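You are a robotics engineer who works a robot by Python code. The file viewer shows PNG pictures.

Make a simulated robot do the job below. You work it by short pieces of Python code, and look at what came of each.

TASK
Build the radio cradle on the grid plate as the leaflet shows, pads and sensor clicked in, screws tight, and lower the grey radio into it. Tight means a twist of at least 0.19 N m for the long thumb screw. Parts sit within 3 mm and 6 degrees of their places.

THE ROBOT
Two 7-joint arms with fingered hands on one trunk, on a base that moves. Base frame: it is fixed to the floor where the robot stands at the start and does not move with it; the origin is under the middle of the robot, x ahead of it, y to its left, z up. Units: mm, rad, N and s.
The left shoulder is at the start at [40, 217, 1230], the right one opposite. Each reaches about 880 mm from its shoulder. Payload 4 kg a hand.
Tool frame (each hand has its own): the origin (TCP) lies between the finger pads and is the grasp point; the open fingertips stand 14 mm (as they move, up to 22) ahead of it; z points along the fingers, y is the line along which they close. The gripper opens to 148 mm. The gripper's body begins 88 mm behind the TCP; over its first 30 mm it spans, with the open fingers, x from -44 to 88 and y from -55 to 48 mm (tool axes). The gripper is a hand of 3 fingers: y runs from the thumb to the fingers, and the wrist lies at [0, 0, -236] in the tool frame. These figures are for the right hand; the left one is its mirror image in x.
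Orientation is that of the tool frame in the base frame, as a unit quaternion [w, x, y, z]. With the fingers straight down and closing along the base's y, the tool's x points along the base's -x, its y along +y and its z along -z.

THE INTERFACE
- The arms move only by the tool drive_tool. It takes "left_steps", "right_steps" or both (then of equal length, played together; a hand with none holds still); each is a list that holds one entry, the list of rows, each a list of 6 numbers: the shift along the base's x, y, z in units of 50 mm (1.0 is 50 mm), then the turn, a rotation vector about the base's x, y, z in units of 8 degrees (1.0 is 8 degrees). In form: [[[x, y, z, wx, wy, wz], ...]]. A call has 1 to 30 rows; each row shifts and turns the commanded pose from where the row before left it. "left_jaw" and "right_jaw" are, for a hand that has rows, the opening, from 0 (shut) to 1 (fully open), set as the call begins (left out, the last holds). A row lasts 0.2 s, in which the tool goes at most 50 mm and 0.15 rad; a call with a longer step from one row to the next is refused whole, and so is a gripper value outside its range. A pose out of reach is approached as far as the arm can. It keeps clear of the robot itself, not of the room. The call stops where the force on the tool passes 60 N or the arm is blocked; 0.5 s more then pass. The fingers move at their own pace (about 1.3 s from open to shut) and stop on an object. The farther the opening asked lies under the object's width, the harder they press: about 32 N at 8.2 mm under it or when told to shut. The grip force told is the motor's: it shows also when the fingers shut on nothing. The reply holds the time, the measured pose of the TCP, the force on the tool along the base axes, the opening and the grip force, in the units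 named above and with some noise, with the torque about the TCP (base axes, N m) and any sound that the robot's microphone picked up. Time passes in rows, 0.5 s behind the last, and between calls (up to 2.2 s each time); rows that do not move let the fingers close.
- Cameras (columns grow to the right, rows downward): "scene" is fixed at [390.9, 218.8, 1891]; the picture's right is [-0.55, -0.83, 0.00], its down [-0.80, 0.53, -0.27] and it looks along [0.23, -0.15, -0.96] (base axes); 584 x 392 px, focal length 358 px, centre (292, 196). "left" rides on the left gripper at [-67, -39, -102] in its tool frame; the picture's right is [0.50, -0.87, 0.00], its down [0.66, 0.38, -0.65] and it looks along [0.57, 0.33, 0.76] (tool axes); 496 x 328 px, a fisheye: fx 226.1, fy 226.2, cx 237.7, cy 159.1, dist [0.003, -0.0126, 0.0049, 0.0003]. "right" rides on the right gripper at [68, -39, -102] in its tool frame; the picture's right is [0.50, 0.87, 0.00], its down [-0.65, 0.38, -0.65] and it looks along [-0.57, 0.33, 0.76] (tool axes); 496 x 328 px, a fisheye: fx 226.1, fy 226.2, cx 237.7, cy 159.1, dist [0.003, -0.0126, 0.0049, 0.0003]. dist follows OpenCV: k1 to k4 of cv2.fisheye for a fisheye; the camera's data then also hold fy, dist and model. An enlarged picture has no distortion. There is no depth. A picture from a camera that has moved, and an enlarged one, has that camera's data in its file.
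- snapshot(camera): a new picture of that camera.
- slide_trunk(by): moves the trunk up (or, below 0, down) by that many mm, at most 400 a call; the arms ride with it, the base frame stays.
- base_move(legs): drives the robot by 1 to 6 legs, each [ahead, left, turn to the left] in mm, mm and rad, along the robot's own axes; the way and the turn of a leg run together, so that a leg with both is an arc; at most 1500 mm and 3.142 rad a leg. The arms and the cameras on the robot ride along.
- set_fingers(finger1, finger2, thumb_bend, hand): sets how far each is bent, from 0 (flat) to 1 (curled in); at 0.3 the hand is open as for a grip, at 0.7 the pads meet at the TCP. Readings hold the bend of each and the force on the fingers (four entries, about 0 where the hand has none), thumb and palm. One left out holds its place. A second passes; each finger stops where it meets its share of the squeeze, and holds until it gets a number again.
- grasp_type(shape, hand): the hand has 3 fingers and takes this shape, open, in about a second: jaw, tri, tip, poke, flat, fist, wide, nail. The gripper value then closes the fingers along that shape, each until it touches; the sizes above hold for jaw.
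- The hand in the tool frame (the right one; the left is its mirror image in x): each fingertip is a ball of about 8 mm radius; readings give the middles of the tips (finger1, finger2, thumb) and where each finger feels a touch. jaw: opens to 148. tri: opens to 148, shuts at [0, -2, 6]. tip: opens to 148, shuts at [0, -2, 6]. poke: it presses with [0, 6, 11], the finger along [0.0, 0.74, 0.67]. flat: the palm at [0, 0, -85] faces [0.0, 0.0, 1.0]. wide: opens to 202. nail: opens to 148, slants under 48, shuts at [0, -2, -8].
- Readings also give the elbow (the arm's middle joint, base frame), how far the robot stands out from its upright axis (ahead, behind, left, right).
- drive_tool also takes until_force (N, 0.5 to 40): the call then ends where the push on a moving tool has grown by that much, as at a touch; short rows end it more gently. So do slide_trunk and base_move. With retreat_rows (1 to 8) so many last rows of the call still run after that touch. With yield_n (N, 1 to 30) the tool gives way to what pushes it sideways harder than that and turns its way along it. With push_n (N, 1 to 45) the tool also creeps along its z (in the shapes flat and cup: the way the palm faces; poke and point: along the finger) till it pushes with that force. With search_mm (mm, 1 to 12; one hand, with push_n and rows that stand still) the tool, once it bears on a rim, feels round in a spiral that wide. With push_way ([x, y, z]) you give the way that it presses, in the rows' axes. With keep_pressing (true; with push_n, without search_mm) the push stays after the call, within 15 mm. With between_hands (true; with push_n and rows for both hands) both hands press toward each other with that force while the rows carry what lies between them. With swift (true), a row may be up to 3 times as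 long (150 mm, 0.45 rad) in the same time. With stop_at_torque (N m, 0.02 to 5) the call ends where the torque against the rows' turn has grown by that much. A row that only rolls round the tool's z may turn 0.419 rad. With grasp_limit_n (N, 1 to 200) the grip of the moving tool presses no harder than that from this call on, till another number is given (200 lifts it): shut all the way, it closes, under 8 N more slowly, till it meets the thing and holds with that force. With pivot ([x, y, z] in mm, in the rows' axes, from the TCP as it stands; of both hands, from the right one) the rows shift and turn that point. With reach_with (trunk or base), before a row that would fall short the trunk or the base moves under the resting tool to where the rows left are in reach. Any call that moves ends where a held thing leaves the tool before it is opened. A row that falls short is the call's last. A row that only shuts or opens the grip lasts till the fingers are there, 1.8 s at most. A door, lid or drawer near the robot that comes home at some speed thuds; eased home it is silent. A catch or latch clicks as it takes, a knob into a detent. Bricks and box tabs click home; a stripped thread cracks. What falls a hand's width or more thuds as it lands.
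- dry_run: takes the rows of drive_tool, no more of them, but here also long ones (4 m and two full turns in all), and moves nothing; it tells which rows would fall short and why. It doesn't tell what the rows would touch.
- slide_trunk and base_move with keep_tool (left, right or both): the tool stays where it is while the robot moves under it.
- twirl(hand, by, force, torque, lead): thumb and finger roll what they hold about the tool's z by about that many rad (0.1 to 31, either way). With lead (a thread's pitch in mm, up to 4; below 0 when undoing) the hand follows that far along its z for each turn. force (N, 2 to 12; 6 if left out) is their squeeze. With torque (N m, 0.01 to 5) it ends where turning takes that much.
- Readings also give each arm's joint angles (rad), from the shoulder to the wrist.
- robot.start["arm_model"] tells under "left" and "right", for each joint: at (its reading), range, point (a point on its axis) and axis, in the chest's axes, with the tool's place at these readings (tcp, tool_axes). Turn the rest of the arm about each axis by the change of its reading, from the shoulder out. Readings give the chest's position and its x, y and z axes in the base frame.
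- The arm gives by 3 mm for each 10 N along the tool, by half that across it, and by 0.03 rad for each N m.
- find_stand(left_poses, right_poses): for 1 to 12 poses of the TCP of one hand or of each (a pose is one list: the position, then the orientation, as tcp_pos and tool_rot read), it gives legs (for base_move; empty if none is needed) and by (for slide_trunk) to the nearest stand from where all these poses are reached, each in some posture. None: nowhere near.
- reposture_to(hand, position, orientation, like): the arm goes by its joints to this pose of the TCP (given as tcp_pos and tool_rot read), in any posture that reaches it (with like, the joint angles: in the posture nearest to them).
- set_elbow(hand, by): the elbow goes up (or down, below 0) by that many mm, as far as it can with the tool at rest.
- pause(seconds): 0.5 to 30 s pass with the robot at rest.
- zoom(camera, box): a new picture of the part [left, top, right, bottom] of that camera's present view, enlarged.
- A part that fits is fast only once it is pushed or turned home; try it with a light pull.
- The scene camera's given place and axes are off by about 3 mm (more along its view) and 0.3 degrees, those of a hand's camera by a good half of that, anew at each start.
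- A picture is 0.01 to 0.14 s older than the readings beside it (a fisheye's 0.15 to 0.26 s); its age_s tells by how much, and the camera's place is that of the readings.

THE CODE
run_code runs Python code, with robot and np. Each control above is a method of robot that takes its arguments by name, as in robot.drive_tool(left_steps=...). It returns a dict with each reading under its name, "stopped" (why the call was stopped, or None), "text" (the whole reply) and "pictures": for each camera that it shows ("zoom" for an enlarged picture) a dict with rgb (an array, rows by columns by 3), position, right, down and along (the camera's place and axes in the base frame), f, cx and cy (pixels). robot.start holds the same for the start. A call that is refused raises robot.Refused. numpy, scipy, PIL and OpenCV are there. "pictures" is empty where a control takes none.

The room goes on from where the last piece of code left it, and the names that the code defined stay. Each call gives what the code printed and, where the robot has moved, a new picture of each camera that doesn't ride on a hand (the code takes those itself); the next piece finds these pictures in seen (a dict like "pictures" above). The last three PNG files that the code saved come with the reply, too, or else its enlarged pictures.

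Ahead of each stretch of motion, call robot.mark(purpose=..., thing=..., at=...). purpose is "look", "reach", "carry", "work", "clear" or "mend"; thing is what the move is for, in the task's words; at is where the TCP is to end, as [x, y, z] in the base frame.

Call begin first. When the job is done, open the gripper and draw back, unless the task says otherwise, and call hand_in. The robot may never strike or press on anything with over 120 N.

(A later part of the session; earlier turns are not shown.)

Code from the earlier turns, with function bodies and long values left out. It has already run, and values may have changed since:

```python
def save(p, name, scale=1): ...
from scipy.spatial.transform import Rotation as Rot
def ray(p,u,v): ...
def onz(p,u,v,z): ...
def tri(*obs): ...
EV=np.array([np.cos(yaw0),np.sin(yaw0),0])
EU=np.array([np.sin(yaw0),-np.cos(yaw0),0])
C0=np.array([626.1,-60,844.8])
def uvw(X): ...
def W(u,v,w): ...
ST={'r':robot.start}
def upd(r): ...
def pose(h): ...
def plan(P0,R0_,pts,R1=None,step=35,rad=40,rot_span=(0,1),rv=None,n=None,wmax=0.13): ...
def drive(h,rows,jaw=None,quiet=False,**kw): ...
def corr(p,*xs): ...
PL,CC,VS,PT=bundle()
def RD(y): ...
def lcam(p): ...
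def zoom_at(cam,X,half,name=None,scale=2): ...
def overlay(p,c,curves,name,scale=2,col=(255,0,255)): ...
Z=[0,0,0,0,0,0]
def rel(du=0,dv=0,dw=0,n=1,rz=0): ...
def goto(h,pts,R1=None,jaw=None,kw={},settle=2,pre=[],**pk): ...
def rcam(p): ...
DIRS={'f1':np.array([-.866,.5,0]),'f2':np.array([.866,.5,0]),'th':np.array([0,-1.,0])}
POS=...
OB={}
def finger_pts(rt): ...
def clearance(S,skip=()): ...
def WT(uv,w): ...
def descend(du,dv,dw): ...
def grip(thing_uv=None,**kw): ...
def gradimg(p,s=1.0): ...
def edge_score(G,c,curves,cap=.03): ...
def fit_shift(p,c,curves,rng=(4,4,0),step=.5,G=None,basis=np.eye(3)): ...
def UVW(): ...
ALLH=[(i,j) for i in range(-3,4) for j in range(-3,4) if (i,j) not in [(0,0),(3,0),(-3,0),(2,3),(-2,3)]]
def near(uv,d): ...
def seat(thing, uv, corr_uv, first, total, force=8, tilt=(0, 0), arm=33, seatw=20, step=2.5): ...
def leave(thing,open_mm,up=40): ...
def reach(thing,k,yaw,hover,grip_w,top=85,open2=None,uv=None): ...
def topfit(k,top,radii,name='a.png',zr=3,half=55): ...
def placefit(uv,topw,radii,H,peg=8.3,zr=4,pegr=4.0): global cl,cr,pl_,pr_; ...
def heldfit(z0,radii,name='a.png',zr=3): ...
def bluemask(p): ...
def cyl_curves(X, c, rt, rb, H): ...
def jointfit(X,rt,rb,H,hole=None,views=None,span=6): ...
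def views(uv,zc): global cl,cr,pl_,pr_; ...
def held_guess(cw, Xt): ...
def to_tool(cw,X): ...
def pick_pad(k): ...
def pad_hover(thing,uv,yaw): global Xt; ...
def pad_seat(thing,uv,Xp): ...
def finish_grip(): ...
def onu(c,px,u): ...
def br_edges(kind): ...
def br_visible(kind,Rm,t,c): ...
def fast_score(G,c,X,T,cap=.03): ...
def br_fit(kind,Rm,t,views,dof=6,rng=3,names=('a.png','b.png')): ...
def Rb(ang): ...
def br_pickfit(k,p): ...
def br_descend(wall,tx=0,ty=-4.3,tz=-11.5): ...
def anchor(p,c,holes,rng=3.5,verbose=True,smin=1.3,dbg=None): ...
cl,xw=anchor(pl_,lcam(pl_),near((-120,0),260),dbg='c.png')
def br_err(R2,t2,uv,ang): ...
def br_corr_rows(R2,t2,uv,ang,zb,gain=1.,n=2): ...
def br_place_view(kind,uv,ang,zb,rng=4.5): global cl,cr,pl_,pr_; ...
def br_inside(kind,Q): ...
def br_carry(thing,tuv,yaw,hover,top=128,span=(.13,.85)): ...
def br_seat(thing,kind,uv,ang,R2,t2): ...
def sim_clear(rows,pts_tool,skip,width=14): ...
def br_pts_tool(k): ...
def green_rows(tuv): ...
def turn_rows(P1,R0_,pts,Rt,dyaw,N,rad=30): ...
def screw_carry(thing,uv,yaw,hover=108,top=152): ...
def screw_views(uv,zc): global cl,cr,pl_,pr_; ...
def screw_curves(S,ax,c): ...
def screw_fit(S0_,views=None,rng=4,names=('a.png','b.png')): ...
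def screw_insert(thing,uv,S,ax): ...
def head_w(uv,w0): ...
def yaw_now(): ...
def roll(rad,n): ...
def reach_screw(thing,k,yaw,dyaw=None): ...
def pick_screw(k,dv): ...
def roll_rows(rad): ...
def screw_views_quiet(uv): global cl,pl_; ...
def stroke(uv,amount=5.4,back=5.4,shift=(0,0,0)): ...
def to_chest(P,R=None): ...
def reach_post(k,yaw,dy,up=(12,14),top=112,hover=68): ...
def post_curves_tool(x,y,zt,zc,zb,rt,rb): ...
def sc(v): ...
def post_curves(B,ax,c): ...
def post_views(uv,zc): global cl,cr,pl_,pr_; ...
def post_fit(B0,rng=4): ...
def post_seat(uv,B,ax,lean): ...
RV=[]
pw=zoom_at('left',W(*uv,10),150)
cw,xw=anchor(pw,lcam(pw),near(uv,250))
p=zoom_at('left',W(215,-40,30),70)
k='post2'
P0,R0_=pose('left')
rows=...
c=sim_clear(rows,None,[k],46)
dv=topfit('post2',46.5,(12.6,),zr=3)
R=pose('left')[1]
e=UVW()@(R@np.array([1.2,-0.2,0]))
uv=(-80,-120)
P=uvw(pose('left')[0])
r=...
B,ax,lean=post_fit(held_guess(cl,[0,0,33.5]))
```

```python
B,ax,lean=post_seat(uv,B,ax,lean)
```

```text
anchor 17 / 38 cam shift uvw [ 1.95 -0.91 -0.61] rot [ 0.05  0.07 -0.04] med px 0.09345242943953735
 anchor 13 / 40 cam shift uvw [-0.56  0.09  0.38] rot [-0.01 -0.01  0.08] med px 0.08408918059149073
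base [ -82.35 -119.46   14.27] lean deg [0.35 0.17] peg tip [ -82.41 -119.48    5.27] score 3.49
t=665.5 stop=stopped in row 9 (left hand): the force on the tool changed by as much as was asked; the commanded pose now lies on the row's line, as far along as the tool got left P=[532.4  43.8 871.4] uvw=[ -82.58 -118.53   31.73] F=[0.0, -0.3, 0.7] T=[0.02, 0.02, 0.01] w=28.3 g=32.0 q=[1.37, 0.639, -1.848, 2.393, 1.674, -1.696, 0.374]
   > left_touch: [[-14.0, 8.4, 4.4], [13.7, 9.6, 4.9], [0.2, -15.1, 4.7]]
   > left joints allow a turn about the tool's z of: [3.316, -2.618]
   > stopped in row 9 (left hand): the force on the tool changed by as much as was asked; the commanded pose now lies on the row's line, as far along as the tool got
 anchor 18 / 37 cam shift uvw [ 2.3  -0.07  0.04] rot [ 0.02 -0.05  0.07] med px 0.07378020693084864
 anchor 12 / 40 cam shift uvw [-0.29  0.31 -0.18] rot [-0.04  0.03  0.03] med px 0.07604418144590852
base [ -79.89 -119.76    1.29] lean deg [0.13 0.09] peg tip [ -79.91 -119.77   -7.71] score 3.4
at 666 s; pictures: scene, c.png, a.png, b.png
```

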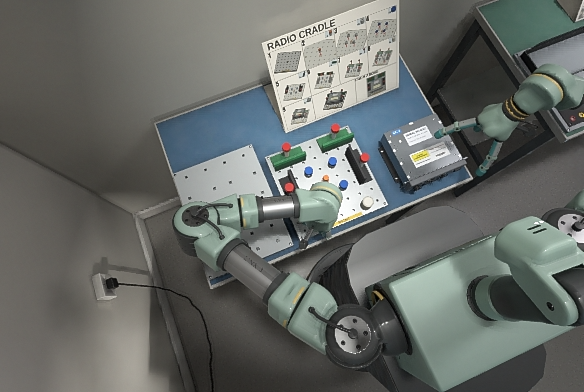

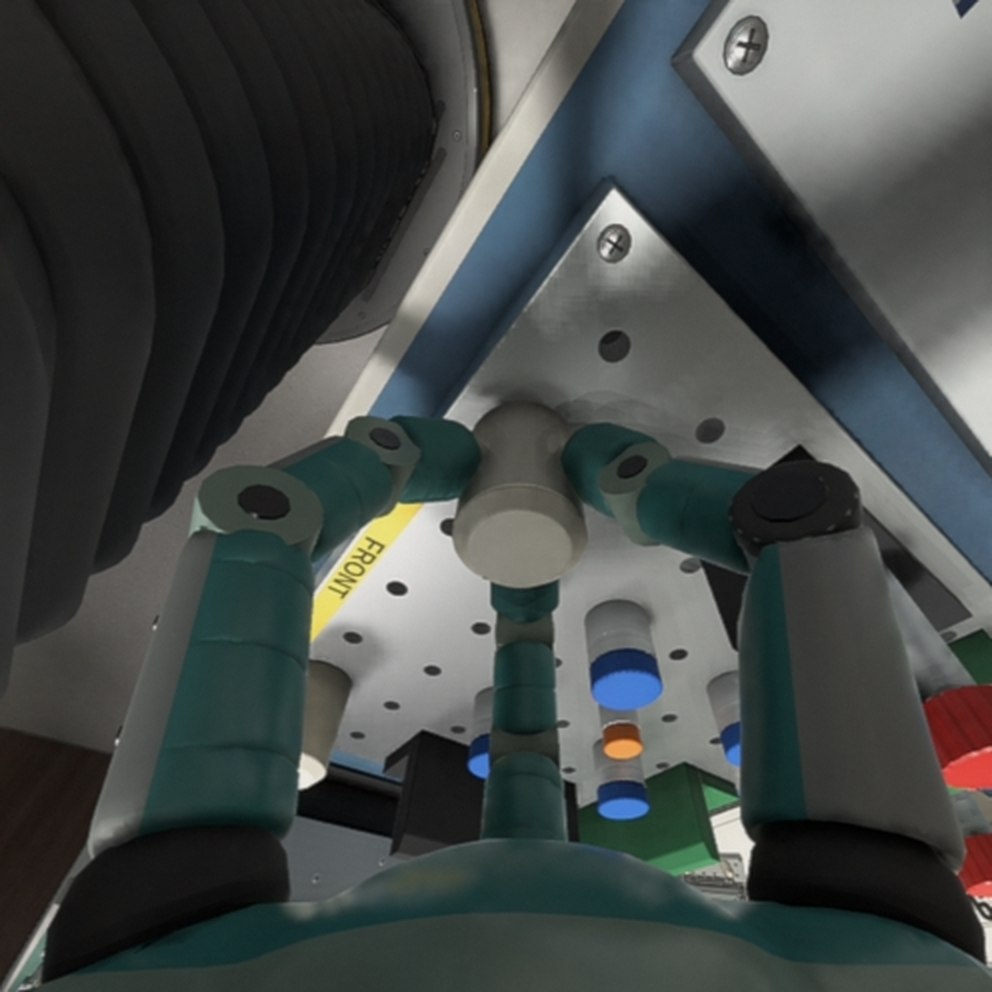

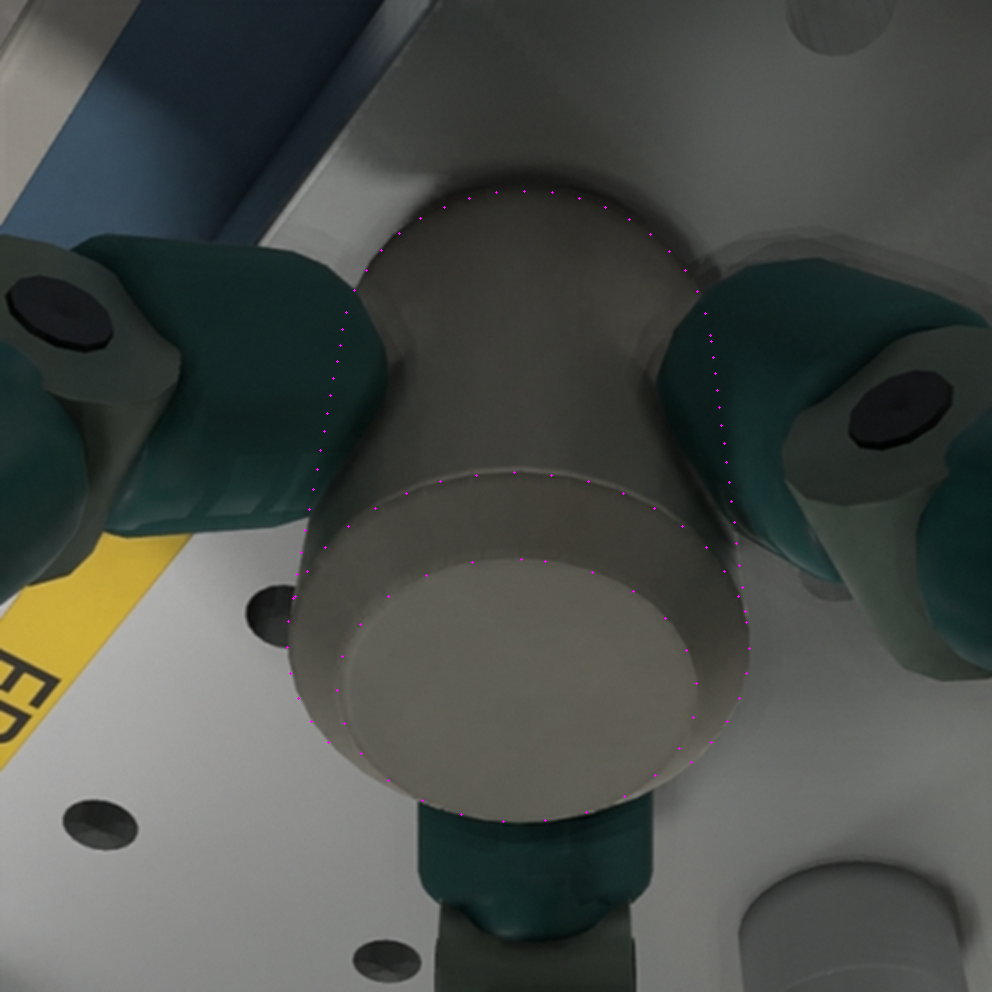

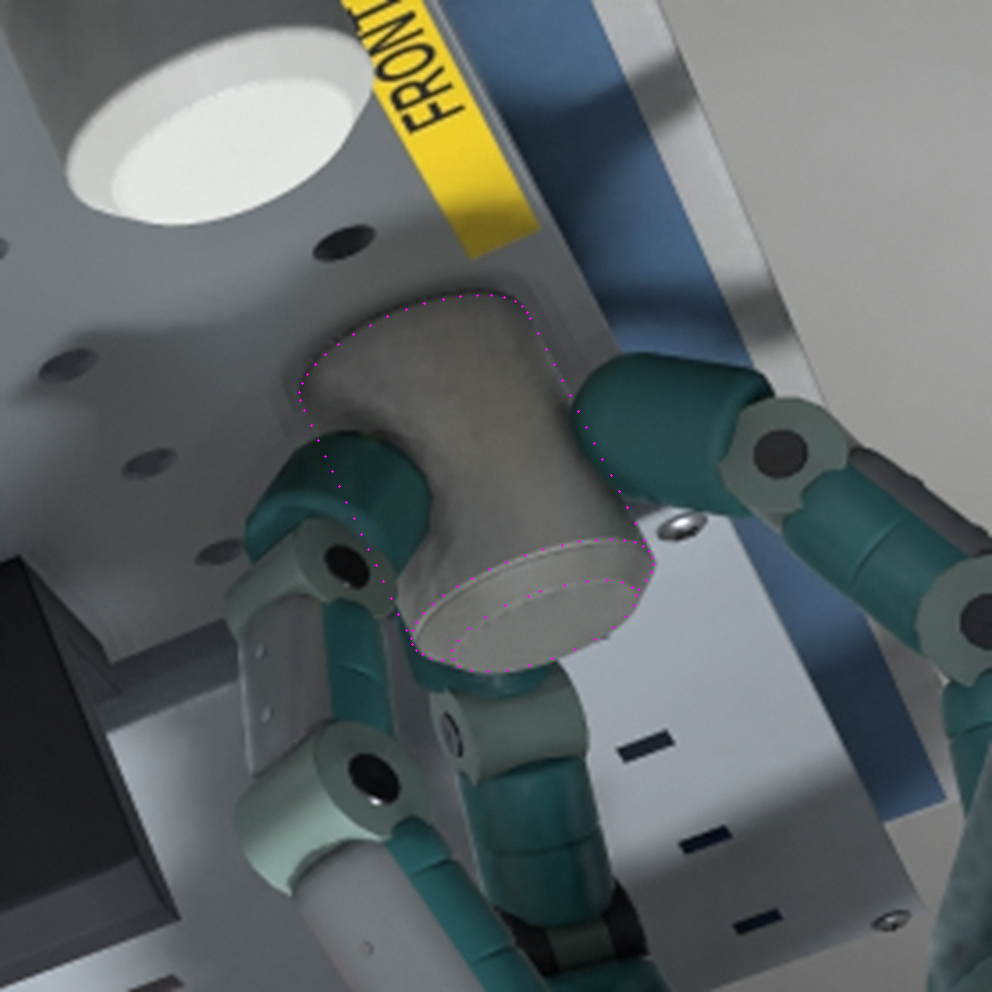

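```python
OB['post2']=[('c',-80,-120,16.6,45)]
ps=zoom_at('scene',W(297,-40,60),52); save(ps,'a.png',2)
pr=robot.snapshot(camera='right')['pictures']['right']; save(pr,'b.png',2)
print(uvw(pose('right')[0]), UVW()@pose('right')[1], ST['r']['right_joint angles'])
```

```text
[354.3  -96.25 166.93] [[ 0.4  -0.86 -0.31]
 [-0.91 -0.42  0.  ]
 [-0.13  0.28 -0.95]] [1.255, 1.395, -1.204, 2.3, -1.89, 1.682, 1.511]
at 666 s; pictures: a.png, b.png
```

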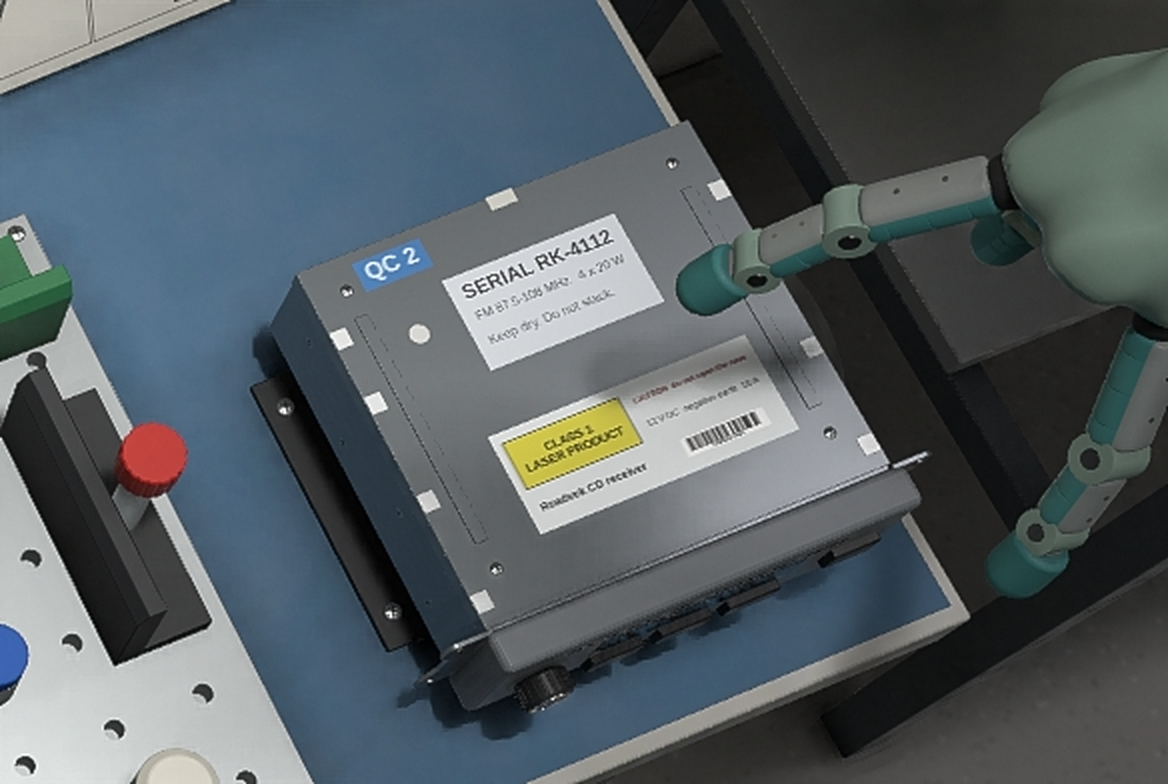

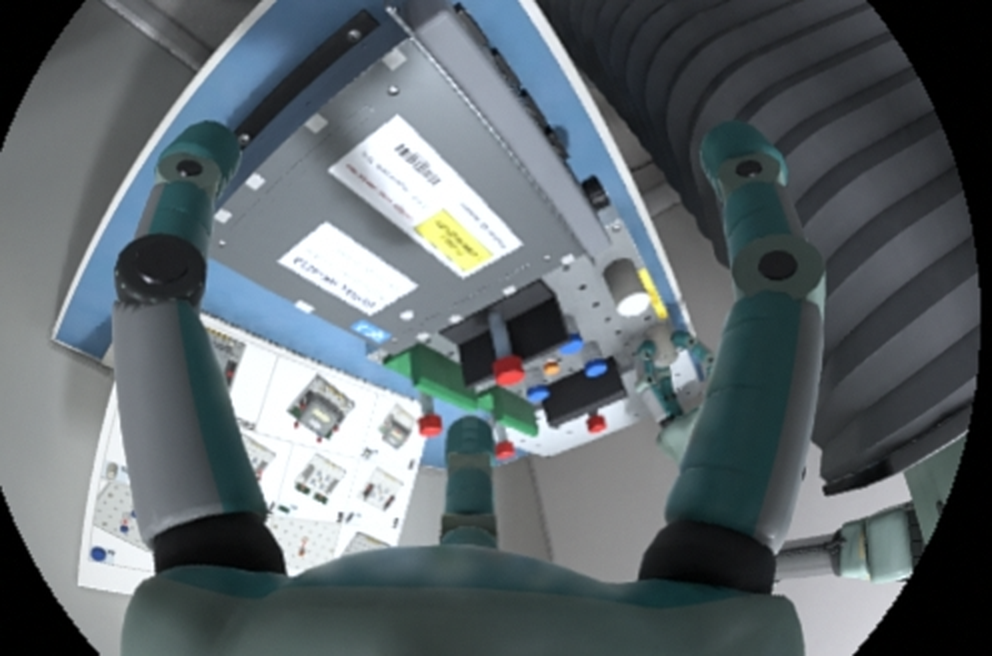

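```python
pw=zoom_at('right',W(0,-40,0),75); cw,xr=anchor(pw,rcam(pw),ALLH)
R1=zoom_at('right',W(297,-45,62),115); cR1=corr(rcam(R1),xr); save(R1,'a.png',2)
R2=zoom_at('right',W(385,-100,45),55); cR2=corr(rcam(R2),xr); save(R2,'b.png',2)
R3=zoom_at('right',W(215,-125,50),36); cR3=corr(rcam(R3),xr); save(R3,'c.png',2)
pw=zoom_at('scene',W(0,0,0),60); cw,xs=anchor(pw,corr(pw,CC['scene']),ALLH)
cS=corr(ps,CC['scene'],xs)
print(uvw(cR1['position']),uvw(cS['position']))
```

```text
anchor 13 / 43 cam shift uvw [ 0.46 -0.09  0.96] rot [ 0.03 -0.04  0.06] med px 0.12031886495498867
 anchor 22 / 44 cam shift uvw [ 0.29  0.47 -0.96] rot [ 0.01 -0.03  0.04] med px 0.17335008523568973
[ 446.98 -142.95  246.39] [-228.07 -289.45 1051.84]
at 666 s; pictures: a.png, b.png, c.png
```

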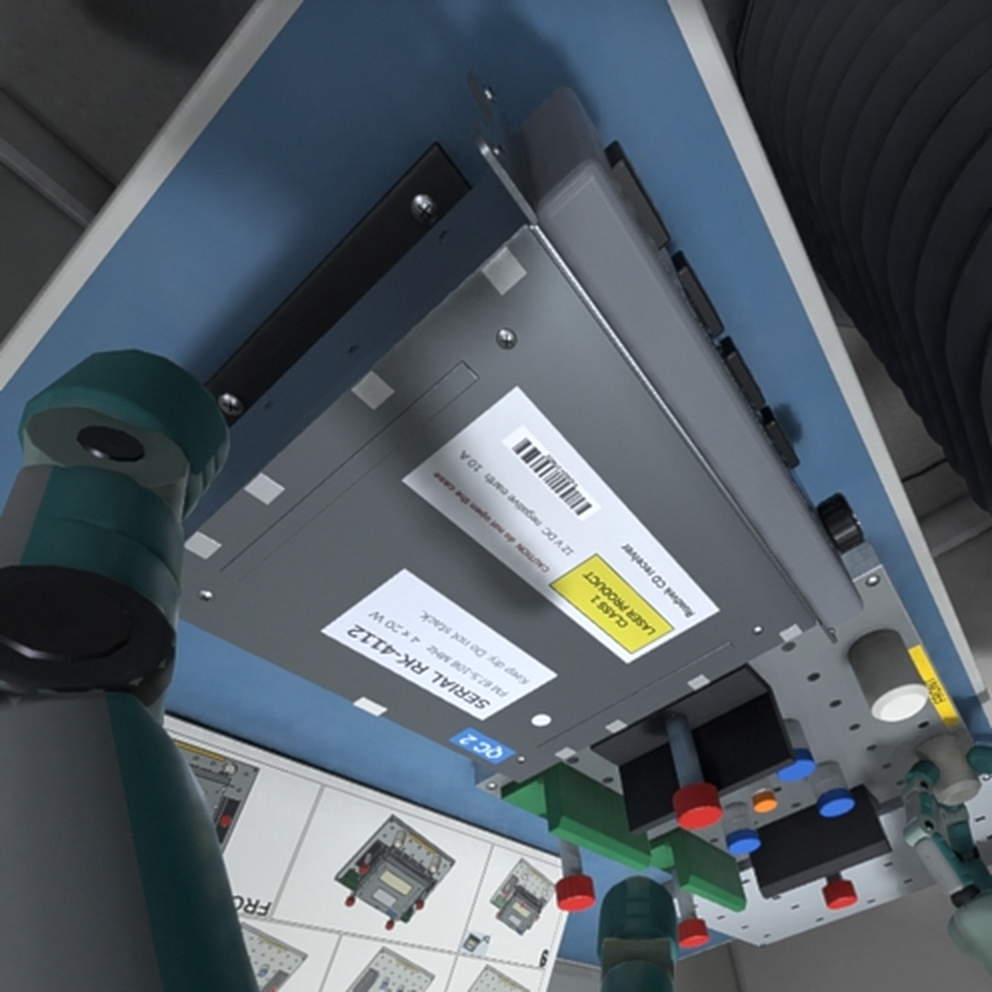

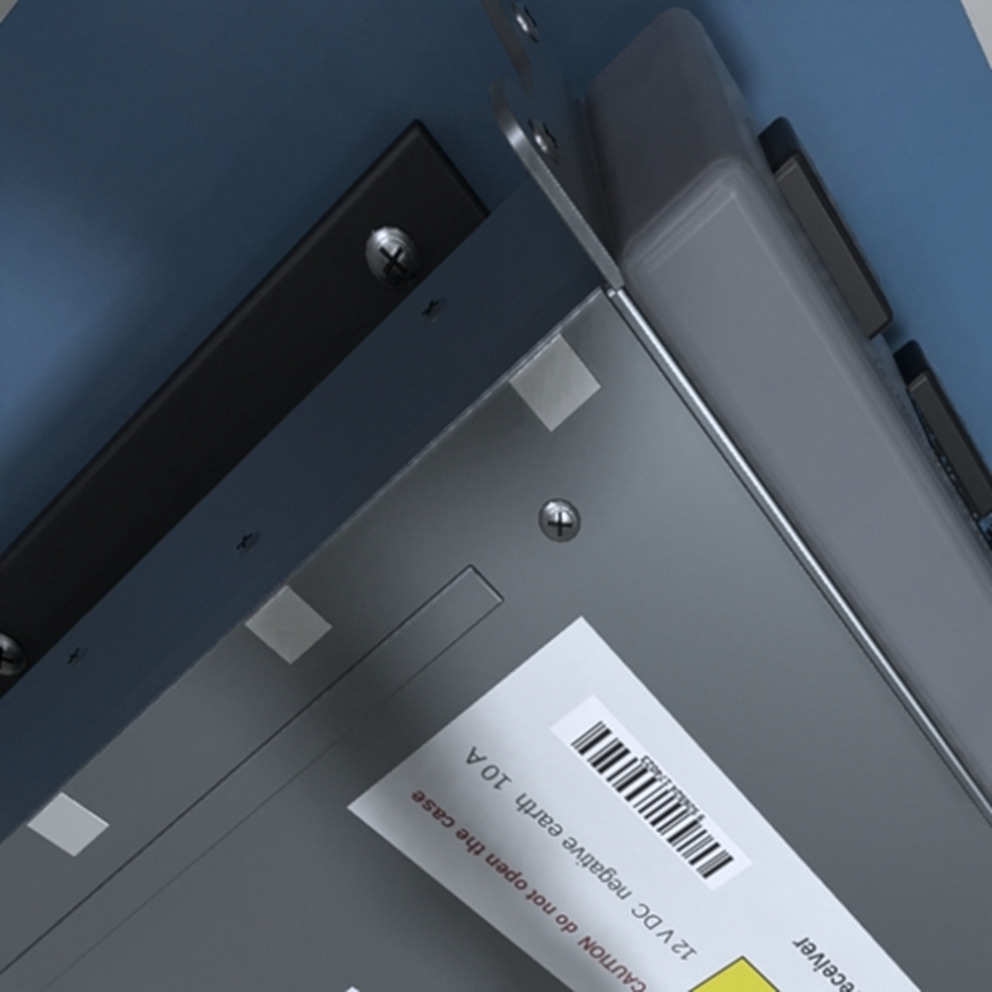

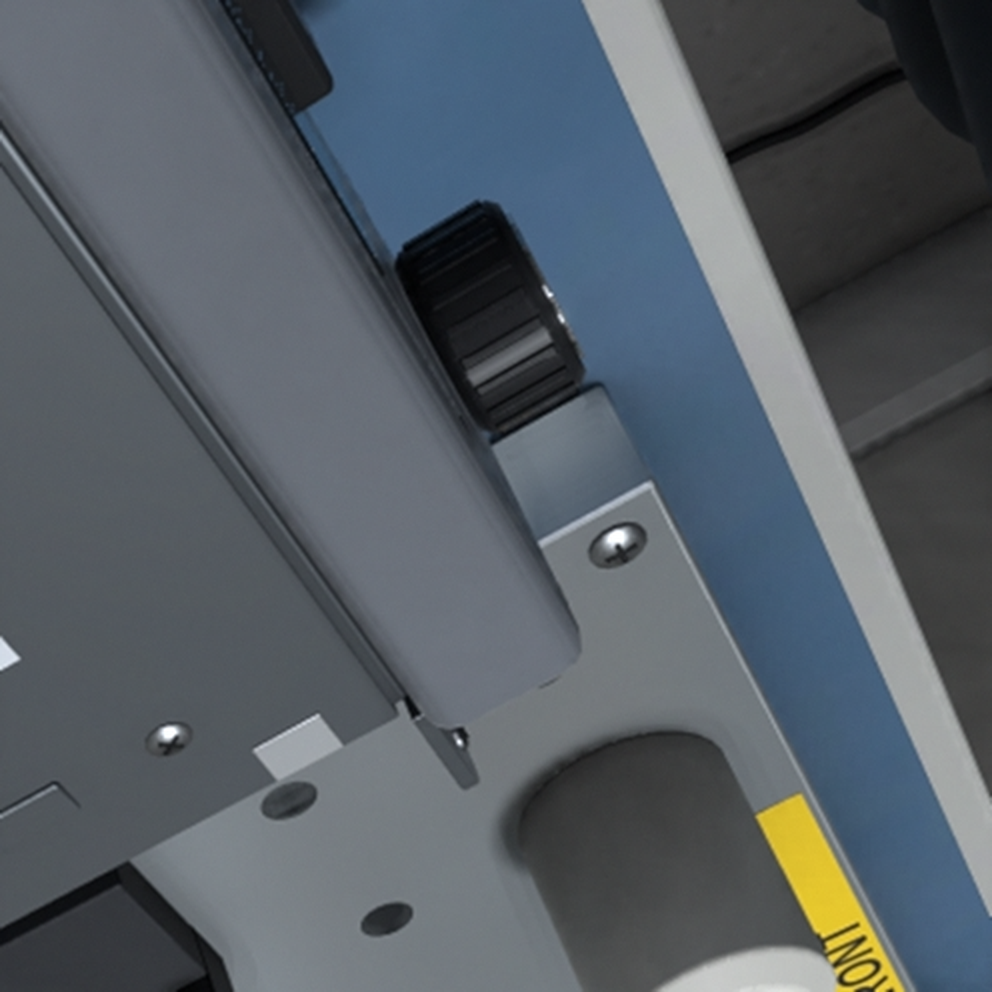

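```python
S_={'sBL':(443,280),'sBR':(614,213),'sFR':(664,302),'sFL':(492,370),'bBL':(488,437),'bBR':(744,335),'bFR':(799,431),'bFL':(542,534),'dot':(419,334),'kBL':(347,291),'kBR':(672,163),'kFR':(830,433),'kFL':(496,568)}
R_={'sBL':(484,720),'sBR':(321,630),'sFR':(404,569),'sFL':(556,675),'bBL':(628,662),'bBR':(402,480),'bFR':(517,387),'bFL':(720,611),'dot':(541,720),'kBL':(520,760),'kBR':(206,595),'kFR':(506,338),'kFL':(757,630)}
RP={}
for k in S_:
    X,e=tri((cS,S_[k][0]/2,S_[k][1]/2),(cR1,R_[k][0]/2,R_[k][1]/2)); RP[k]=uvw(X); print(k,uvw(X),np.round(e,2))
wt=np.mean([RP[k][2] for k in RP if k[0] in 'sbd']); print('top',wt)
for n,(a,b) in {'BL':(298,274),'BR':(688,120),'FR':(890,465),'FL':(487,634),'earR':(930,455),'earL':(445,652),'fascFR':(921,503),'fascFL':(503,673)}.items(): print(n,uvw(onz(cS,a/2,b/2,C0[2]+wt)))
for n,c,(a,b) in [('FR',cR2,(603,290)),('side',cR2,(0,838)),('earR',cR2,(500,112)),('FL',cR3,(397,712)),('sideL',cR3,(130,862)),('earL',cR3,(468,785)),('BL',cR1,(517,775))]: print(n,uvw(onz(c,a/2,b/2,C0[2]+wt)))
```

```text
sBL [262.89  25.8   65.89] [0.08 0.08]
sBR [341.23  26.43  64.66] [0.56 0.56]
sFR [340.94 -15.63  64.57] [0.87 0.87]
sFL [263.34 -15.64  65.03] [0.69 0.69]
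bBL [248.27 -41.02  64.9 ] [0.08 0.08]
bBR [363.45 -40.64  64.09] [0.65 0.65]
bFR [363.21 -84.97  63.77] [0.77 0.77]
bFL [248.29 -85.18  65.63] [0.31 0.31]
dot [243.81   9.27  65.03] [0.58 0.58]
kBL [226.11  37.33  64.87] [0.79 0.79]
kBR [374.32  37.57  64.09] [0.83 0.83]
kFR [374.2  -90.79  63.3 ] [0.3 0.3]
kFL [225.71 -90.77  64.42] [0.07 0.07]
top 64.84101168681958
BL [210.98  50.8   64.84]
BR [388.67  51.24  64.84]
FR [ 388.1  -112.3    64.84]
FL [ 209.66 -113.56   64.84]
earR [ 404.71 -114.66   64.84]
earL [ 191.35 -113.83   64.84]
fascFR [ 391.19 -130.86   64.84]
fascFL [ 207.94 -129.94   64.84]
FR [ 389.84 -111.38   64.84]
side [390.66  -1.53  64.84]
earR [ 407.58 -113.43   64.84]
FL [ 211.46 -111.48   64.84]
sideL [210.16 -78.45  64.84]
earL [ 193.7  -113.08   64.84]
BL [216.8   48.55  64.84]
at 666 s; pictures: none, as the robot has not moved
```

```python
print(DIRS)
P,R=pose('right')
ph=zoom_at('scene',P-R[:,2]*35,40); ch=corr(ph,CC['scene'],xs)
tips=[P+R@np.array(t) for t in ST['r']['right_fingertips']]
cur=[np.array(tips)]
for e in [np.array([.866,.5,0]),np.array([-.866,.5,0]),np.array([0,-1,0])]:
    cur.append(np.array([P+R@(e*r_+[0,0,z]) for r_,z,rad in finger_pts(82)]))
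overlay(ph,ch,cur,'a.png')
for name,e,pts in [('f1',np.array([.866,.5,0]),[(848,240),(755,280)]),('f2',np.array([-.866,.5,0]),[(848,240),(755,280)]),('f1',np.array([.866,.5,0]),[(1089,459),(1035,531)]),('f2',np.array([-.866,.5,0]),[(1089,459),(1035,531)])]:
    n=np.cross(e,[0,0,1.])
    for a,b in pts:
        o,d=ray(cS,a/2,b/2); o=R.T@(o-P); d=R.T@d; sg=np.sign(o@n); t=(sg*10.5-o@n)/(d@n); X=o+t*d
        print(name,(a,b),'r',round(X@e,1),'z',round(X[2],1),'incidence',round(abs(d@n),2))
```

```text
{'f1': array([-0.87,  0.5 ,  0.  ]), 'f2': array([0.87, 0.5 , 0.  ]), 'th': array([ 0., -1.,  0.])}
f1 (848, 240) r -44.8 z -5.5 incidence 0.74
f1 (755, 280) r -55.2 z 38.3 incidence 0.72
f2 (848, 240) r 66.8 z -49.0 incidence 0.62
f2 (755, 280) r 78.3 z -16.8 incidence 0.61
f1 (1089, 459) r 68.3 z -49.2 incidence 0.78
f1 (1035, 531) r 79.7 z -18.3 incidence 0.76
f2 (1089, 459) r -81.2 z 9.1 incidence 0.55
f2 (1035, 531) r -98.9 z 55.3 incidence 0.54
at 666 s; pictures: a.png
```

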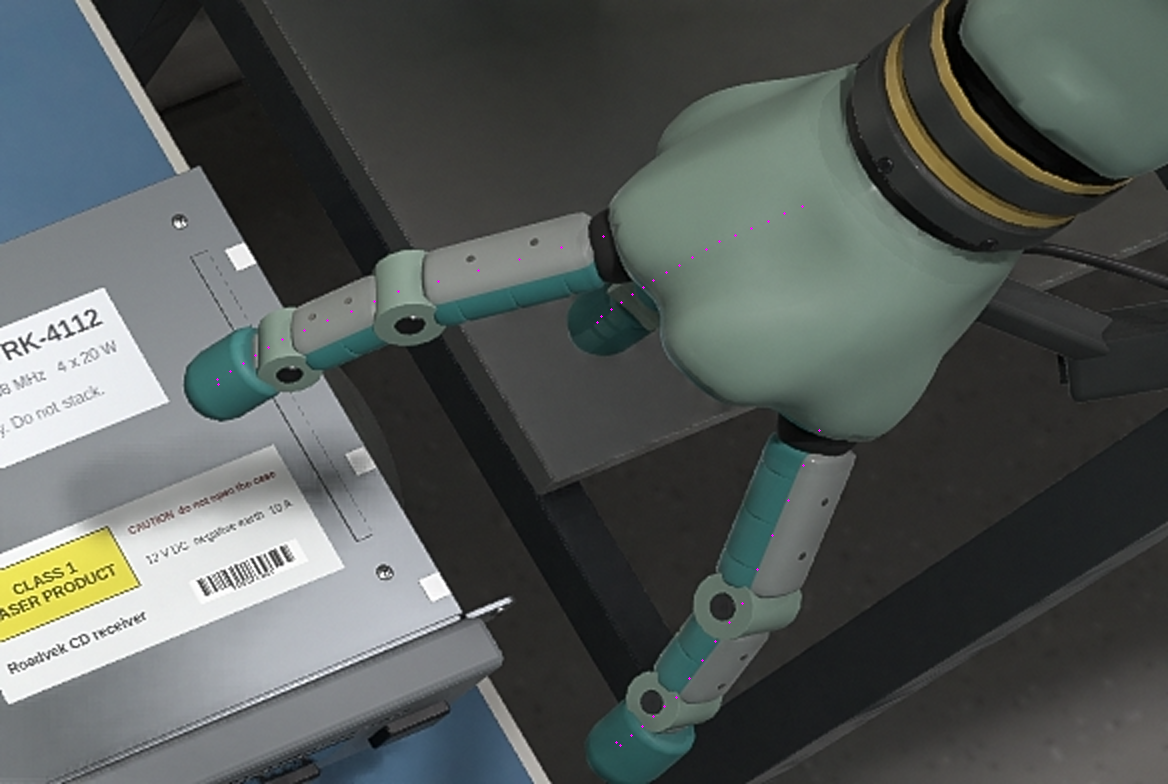

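```python
RT=72.7; TILT=7.
def Rside(h,tilt=TILT):
    # fingers toward the radio, wrist leaning outward
    s=1 if h=='left' else -1
    return Rot.from_rotvec(-s*np.radians(tilt)*EV).as_matrix()@RD(180 if h=='left' else 0)
def tcp_for(h,M,R=None):
    R=Rside(h) if R is None else R
    return W(*M)-R@np.array([0,RT/2,6.])
def spheres(P,R,radii):
    out=[]
    for (f,e),rt in zip(DIRS.items(),radii):
        for r_,z,rad in finger_pts(rt): out.append((*uvw(P+R@(e*r_+[0,0,z])),rad))
    return np.array(out)
print(UVW()@Rside('left'),UVW()@Rside('right'))
for rth in (12,16,21,26):
    print(rth,'pick',[clearance(spheres(tcp_for('left',(203-g,-33.5,w)),Rside('left'),(RT,RT,rth))) for g,w in((8,50),(8,60),(8,70),(0,50),(0,65),(0,75))],
      'final',[clearance(spheres(tcp_for('left',(-97-g,-1.5,w)),Rside('left'),(RT,RT,rth))) for g,w in((0,70.5),(0,67),(10,70))])
print('right final',clearance(spheres(tcp_for('right',(97,-1.5,70.5)),Rside('right'),(RT,RT,RT))))
PL,RL=pose('left'); PRr,RR=pose('right')
hl=tcp_for('left',(195,-33.5,88)); hr=tcp_for('right',(405.5,-33.5,88)); print(uvw(hl),uvw(hr))
rowsL=rel(0,0,12)+rel(0,0,16); P=uvw(PL); H=uvw(hl)
rowsL+=plan(PL+[0,0,28],RL,[W(P[0],P[1],112),W(H[0],H[1],112),hl],Rside('left'),rad=30,rot_span=(.1,.85))
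n=len(rowsL); Q=uvw(PRr); Hr=uvw(hr)
rowsR=[Z]*2+plan(PRr,RR,[W(Hr[0],Hr[1],135),hr],Rside('right'),rad=40,n=n-2)
print(n,sim_clear(rowsL,None,[],42))
def seg(d): return [[*(np.array(d)@UVW()/50).tolist(),0,0,0]]
extra=seg((0,0,-38))+seg((0,0,80))+seg((-300,32,0))+seg((0,0,-60))
print(robot.dry_run(left_steps=[rowsL+extra],right_steps=[rowsR+extra])['text'])
```

```text
[[-0.    0.99  0.12]
 [ 1.   -0.    0.  ]
 [ 0.    0.12 -0.99]] [[ 0.   -0.99 -0.12]
 [-1.   -0.   -0.  ]
 [-0.    0.12 -0.99]]
12 pick [(np.float64(6.4), 'blk2'), (np.float64(9.3), 'scr2'), (np.float64(10.2), 'scr2'), (np.float64(8.6), 'scr2'), (np.float64(10.2), 'scr2'), (np.float64(13.1), 'scr2')] final [(np.float64(4.1), 'scr3'), (np.float64(1.8), 'blk1'), (np.float64(5.2), 'blk1')]
16 pick [(np.float64(4.7), 'blk2'), (np.float64(9.6), 'scr2'), (np.float64(10.1), 'scr2'), (np.float64(8.8), 'scr2'), (np.float64(9.9), 'scr2'), (np.float64(12.2), 'scr2')] final [(np.float64(4.8), 'blk1'), (np.float64(1.8), 'blk1'), (np.float64(5.2), 'blk1')]
21 pick [(np.float64(2.2), 'blk2'), (np.float64(8.4), 'blk2'), (np.float64(10.0), 'scr2'), (np.float64(8.7), 'blk2'), (np.float64(9.7), 'scr2'), (np.float64(11.1), 'scr2')] final [(np.float64(4.8), 'blk1'), (np.float64(1.8), 'blk1'), (np.float64(5.2), 'blk1')]
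26 pick [(np.float64(-0.2), 'blk2'), (np.float64(5.0), 'blk2'), (np.float64(10.3), 'scr2'), (np.float64(6.1), 'blk2'), (np.float64(9.6), 'scr2'), (np.float64(10.5), 'scr2')] final [(np.float64(4.8), 'blk1'), (np.float64(1.8), 'blk1'), (np.float64(5.2), 'blk1')]
right final (np.float64(4.8), 'blk2')
[158.19 -33.5   89.53] [442.31 -33.5   89.53]
14 (np.float64(2.9), 'post2', 0)
every row is in reach
left fingertips at the last pose, as now bent (base frame): [[638.0, 72.0, 907.0], [673.0, 65.0, 907.0], [661.0, 98.0, 903.0]]
right fingertips at the last pose, as now bent (base frame): [[541.0, -145.0, 910.0], [681.0, -172.0, 910.0], [588.0, -279.0, 895.0]]
at 666 s; pictures: scene
```

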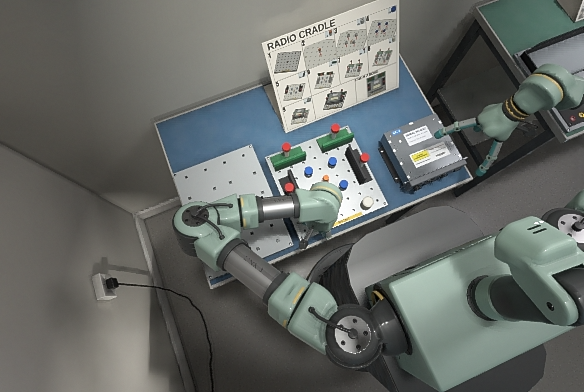

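```python
def drive2(rl,rr,quiet=False,**kw):
    f=lambda rows:[[list(map(float,x)) for x in rows]]
    r=upd(robot.drive_tool(left_steps=f(rl),right_steps=f(rr),**kw))
    if not quiet:
        for h in('left','right'):
            print(h,'uvw',uvw(pose(h)[0]),'F',UVW()@np.array(r[h+'_force']),'T',UVW()@np.array(r[h+'_torque']),'ff',r[h+'_finger forces'],'tips',r[h+'_fingertips'])
        keys=set(robot.start.keys()); print('t',r['clock'],r['stopped'])
        for line in r['text'].split('\n'):
            if line.split(':')[0] not in keys and 'allow a turn' not in line: print('   >',line)
    return r
leave('cream post',45)
robot.mark(purpose='reach',thing='grey radio',at=tcp_for('left',(203,-33.5,50)).tolist())
r=drive2(rowsL+[Z],rowsR+[Z],right_jaw=0.875)
assert r['stopped'] is None
r=upd(robot.set_fingers(finger1=0.351,finger2=0.351,thumb_bend=0.66,hand='left')); print(r['left_fingertips'],r['left_bend'],r['right_fingertips'],r['right_bend'])
a=robot.snapshot(camera='left')['pictures']['left']; save(a,'a.png',2)
b=robot.snapshot(camera='right')['pictures']['right']; save(b,'b.png',2)
```

```text
left uvw [159.24 -34.76  89.33] F [-0.28 -0.15 -0.2 ] T [0.02 0.01 0.06] ff [0.0, 0.0, 0.0, 0.1, 0.0, 0.0] tips [[-26.2, 15.1, 5.3], [26.4, 14.9, 6.0], [1.0, -29.8, 5.4]]
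right uvw [442.94 -32.53  89.93] F [-0.17  0.37  0.1 ] T [0.01 0.06 0.01] ff [0.1, 0.0, 0.0, 0.1, 0.0, 0.1] tips [[61.7, 35.8, 6.2], [-61.5, 36.5, 6.0], [0.0, -72.0, 4.8]]
t 670.5 None
[[-61.8, 36.5, 5.6], [62.6, 36.0, 6.6], [0.0, -15.2, 6.4]] [0.35, 0.35, 0.66] [[61.7, 35.8, 6.2], [-61.5, 36.5, 6.0], [0.0, -72.0, 4.8]] [0.36, 0.36, 0.36]
at 671 s; pictures: scene, a.png, b.png
```

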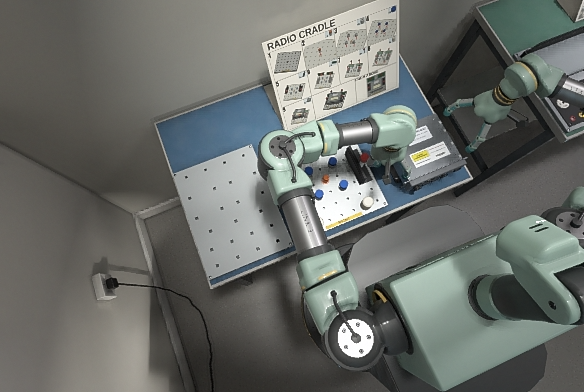

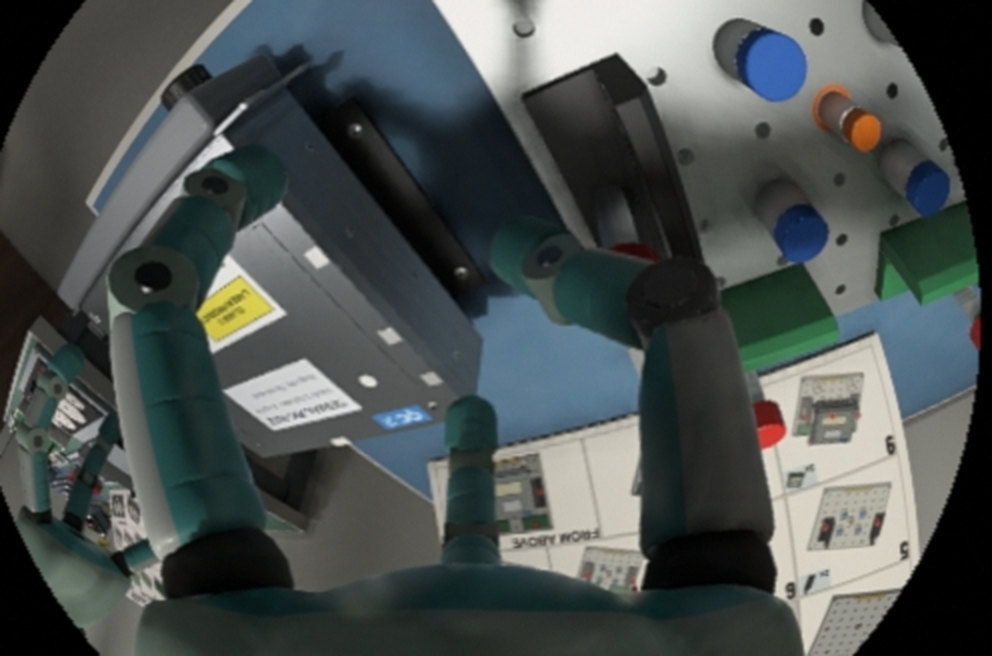

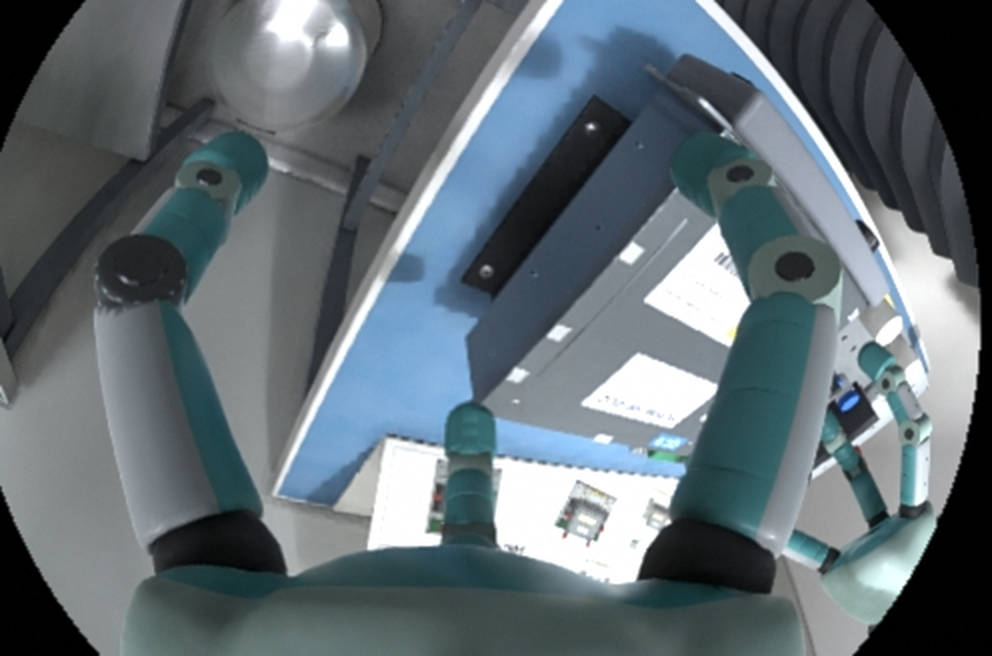

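```python
RO=np.array([300.2,-32.,13.5]); HW,YB,YF,HT=89.2,83.,-79.5,51.
def poly(pts,n=20): return [np.linspace(a,b,n+2)[1:-1] for a,b in zip(pts[:-1],pts[1:])]
def rect(x0,x1,y0,y1,z): return poly(np.array([[x0,y0,z],[x1,y0,z],[x1,y1,z],[x0,y1,z],[x0,y0,z]],float))
def radio_edges(side):
    E=rect(-37.1,41,16.4,58.1,HT)+rect(-51.9,63.1,-53.1,-8.8,HT)
    s=side*HW
    E+=poly(np.array([[s,YF,HT],[s,YB,HT],[s,YB,0],[s,YF,0]]),30)+poly(np.array([[-HW,YB,HT],[HW,YB,HT]]),30)
    return E
def toW(E,o,Rr=np.eye(3)): return [C0+(e@Rr.T+o)@UVW() for e in E]
pl_=zoom_at('left',W(225,-35,40),105); pr_=zoom_at('right',W(375,-35,40),105)
cl=lcam(pl_); cr=rcam(pr_)
pw=zoom_at('left',W(60,-20,0),90); cw,xw=anchor(pw,lcam(pw),ALLH); cla=corr(cl,xw)
for h,p,c,s,nm in(('left',pl_,cl,-1,'a.png'),('left',pl_,cla,-1,'a.png'),('right',pr_,cr,1,'b.png')):
    E=toW(radio_edges(s),RO); d,sc_=fit_shift(p,c,E,(3,3,3),1.,None,UVW()); print(h,'radio shift',d,round(sc_,2))
    overlay(p,c,[e+d@UVW() for e in E],nm)
    print('  tips rel. radio',[(uvw(held_guess(c,t) if h=='left' else pose(h)[0]+pose(h)[1]@np.array(t))-RO-d).round(1) for t in ST['r'][h+'_fingertips']])
```

```text
anchor 22 / 34 cam shift uvw [ 2.06  1.07 -0.47] rot [0.03 0.04 0.  ] med px 0.13298472491405278
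left radio shift [-1.49 -0.56  1.09] 2.43
  tips rel. radio [array([-104.2,  -64.2,   73.8]), array([-104. ,   60.2,   73.3]), array([-155.1,   -2.2,   67. ])]
left radio shift [0.04 0.23 0.79] 2.43
  tips rel. radio [array([-103.7,  -63.9,   73.6]), array([-103.6,   60.5,   73.1]), array([-154.7,   -1.9,   66.8])]
right radio shift [-1.12  0.55  1.38] 2.49
  tips rel. radio [array([108.1, -63. ,  73.5]), array([106.7,  60.2,  73.6]), array([214.9,  -0.6,  61.2])]
at 671 s; pictures: a.png, b.png
```

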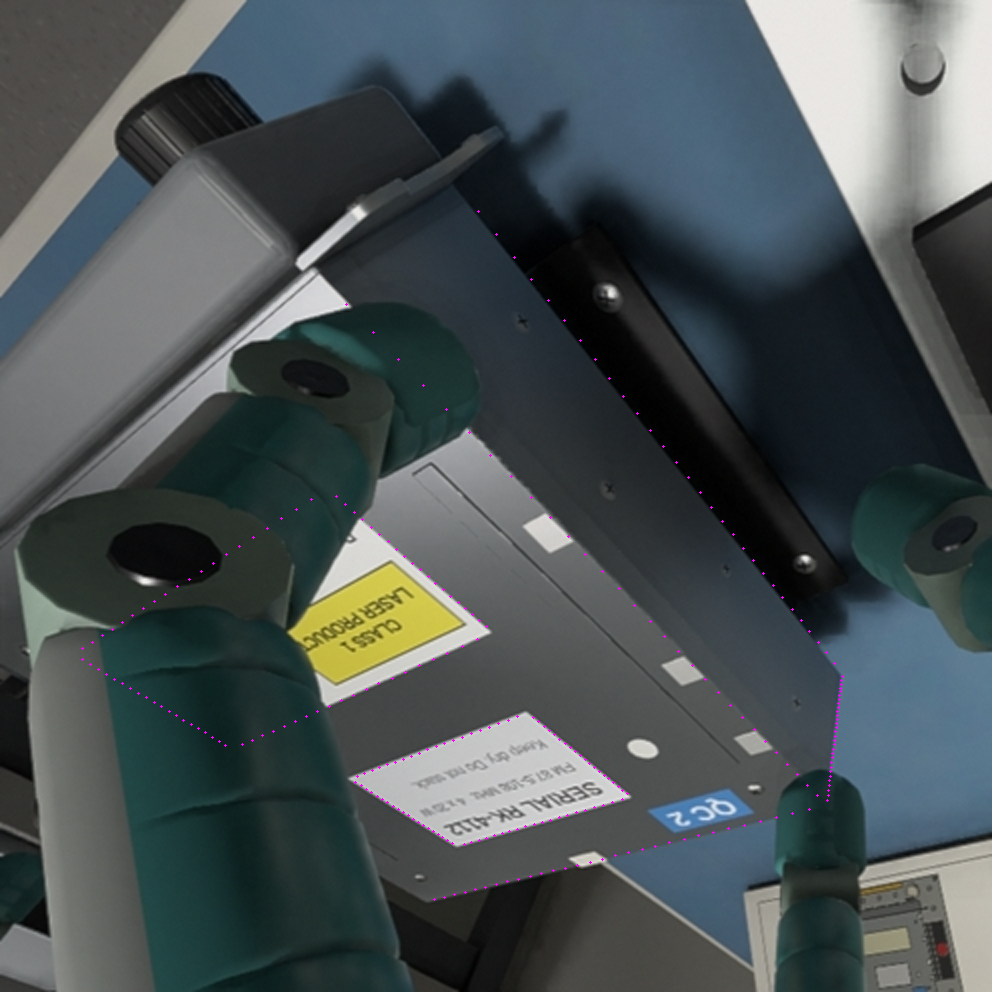

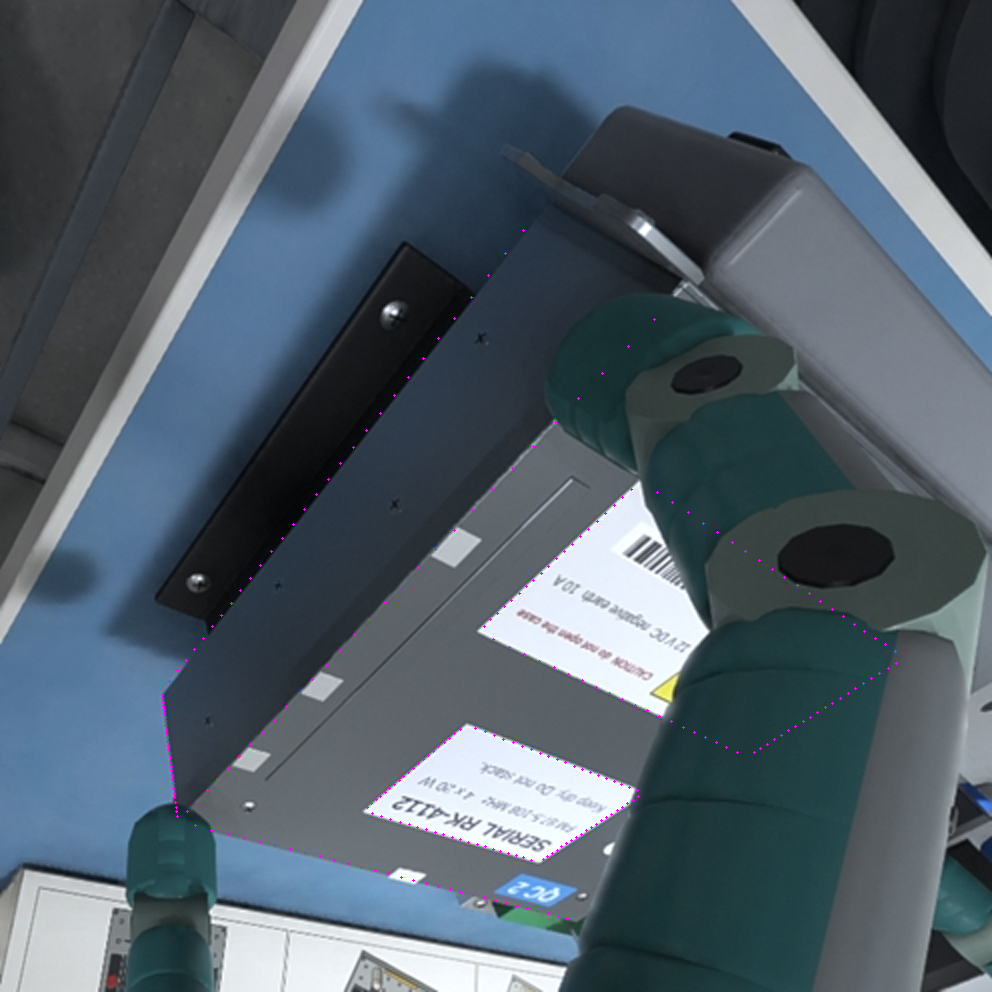

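```python
rl=rel(0,0,-10)+rel(0,0,-13)+rel(0.5,0,-9)+rel(2.5,0,-5)+rel(2.5,0,0)
rr=rel(-1.5,-.5,-10)+rel(-2,0,-13)+rel(-.5,0,-9)+rel(-2.5,0,-5)+rel(-2.5,0,0)
r=drive2(rl,rr,until_force=8)
assert r['stopped'] is None
def mid_pivot():
    a,b=pose('left')[0],pose('right')[0]; return ((a+b)/2-b).tolist()
r=drive2([Z]*5,[Z]*5,between_hands=True,push_n=22,pivot=mid_pivot())
pl_=zoom_at('left',W(225,-35,40),105); pr_=zoom_at('right',W(375,-35,40),105); save(pl_,'a.png',2); save(pr_,'b.png',2)
```

```text
left uvw [164.72 -33.6   50.63] F [-0.26 -0.76  0.  ] T [-0.01 -0.    0.02] ff [0.1, 0.1, 0.0, 0.0, 0.0, 0.0] tips [[-63.3, 35.9, 5.6], [63.2, 36.3, 4.9], [0.0, -15.2, 6.4]]
right uvw [434.35 -36.53  52.83] F [ 0.02  0.41 -0.6 ] T [-0.01 -0.   -0.03] ff [0.0, 0.2, 0.1, 0.1, 0.0, 0.0] tips [[61.7, 35.8, 6.2], [-61.5, 36.5, 6.0], [0.0, -72.0, 4.8]]
t 673.5 None
left uvw [170.81 -31.92  52.33] F [-27.96  -2.33   5.1 ] T [-0.02 -0.14 -0.08] ff [13.6, 14.2, 0.1, 0.1, 0.0, 0.1] tips [[-64.8, 33.0, 6.7], [62.1, 32.6, 7.2], [0.0, -15.2, 6.4]]
right uvw [425.1  -35.56  55.63] F [23.22 -0.52  4.2 ] T [-0.02  0.19  0.08] ff [11.3, 10.9, 0.0, 0.0, 0.0, 0.0] tips [[62.6, 29.5, 7.5], [-62.0, 29.0, 7.6], [0.0, -72.0, 4.8]]
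t 675.1 None
   > left_mean force: [2.4, 15.6, 3.39]
   > left_touch: [[-67.8, 40.5, 7.4], [67.4, 40.6, 6.8], -]
   > right_mean force: [-2.67, -12.93, 3.09]
   > right_touch: [[65.8, 36.7, 3.1], [-64.0, 36.3, 2.7], -]
at 675 s; pictures: scene, a.png, b.png
```

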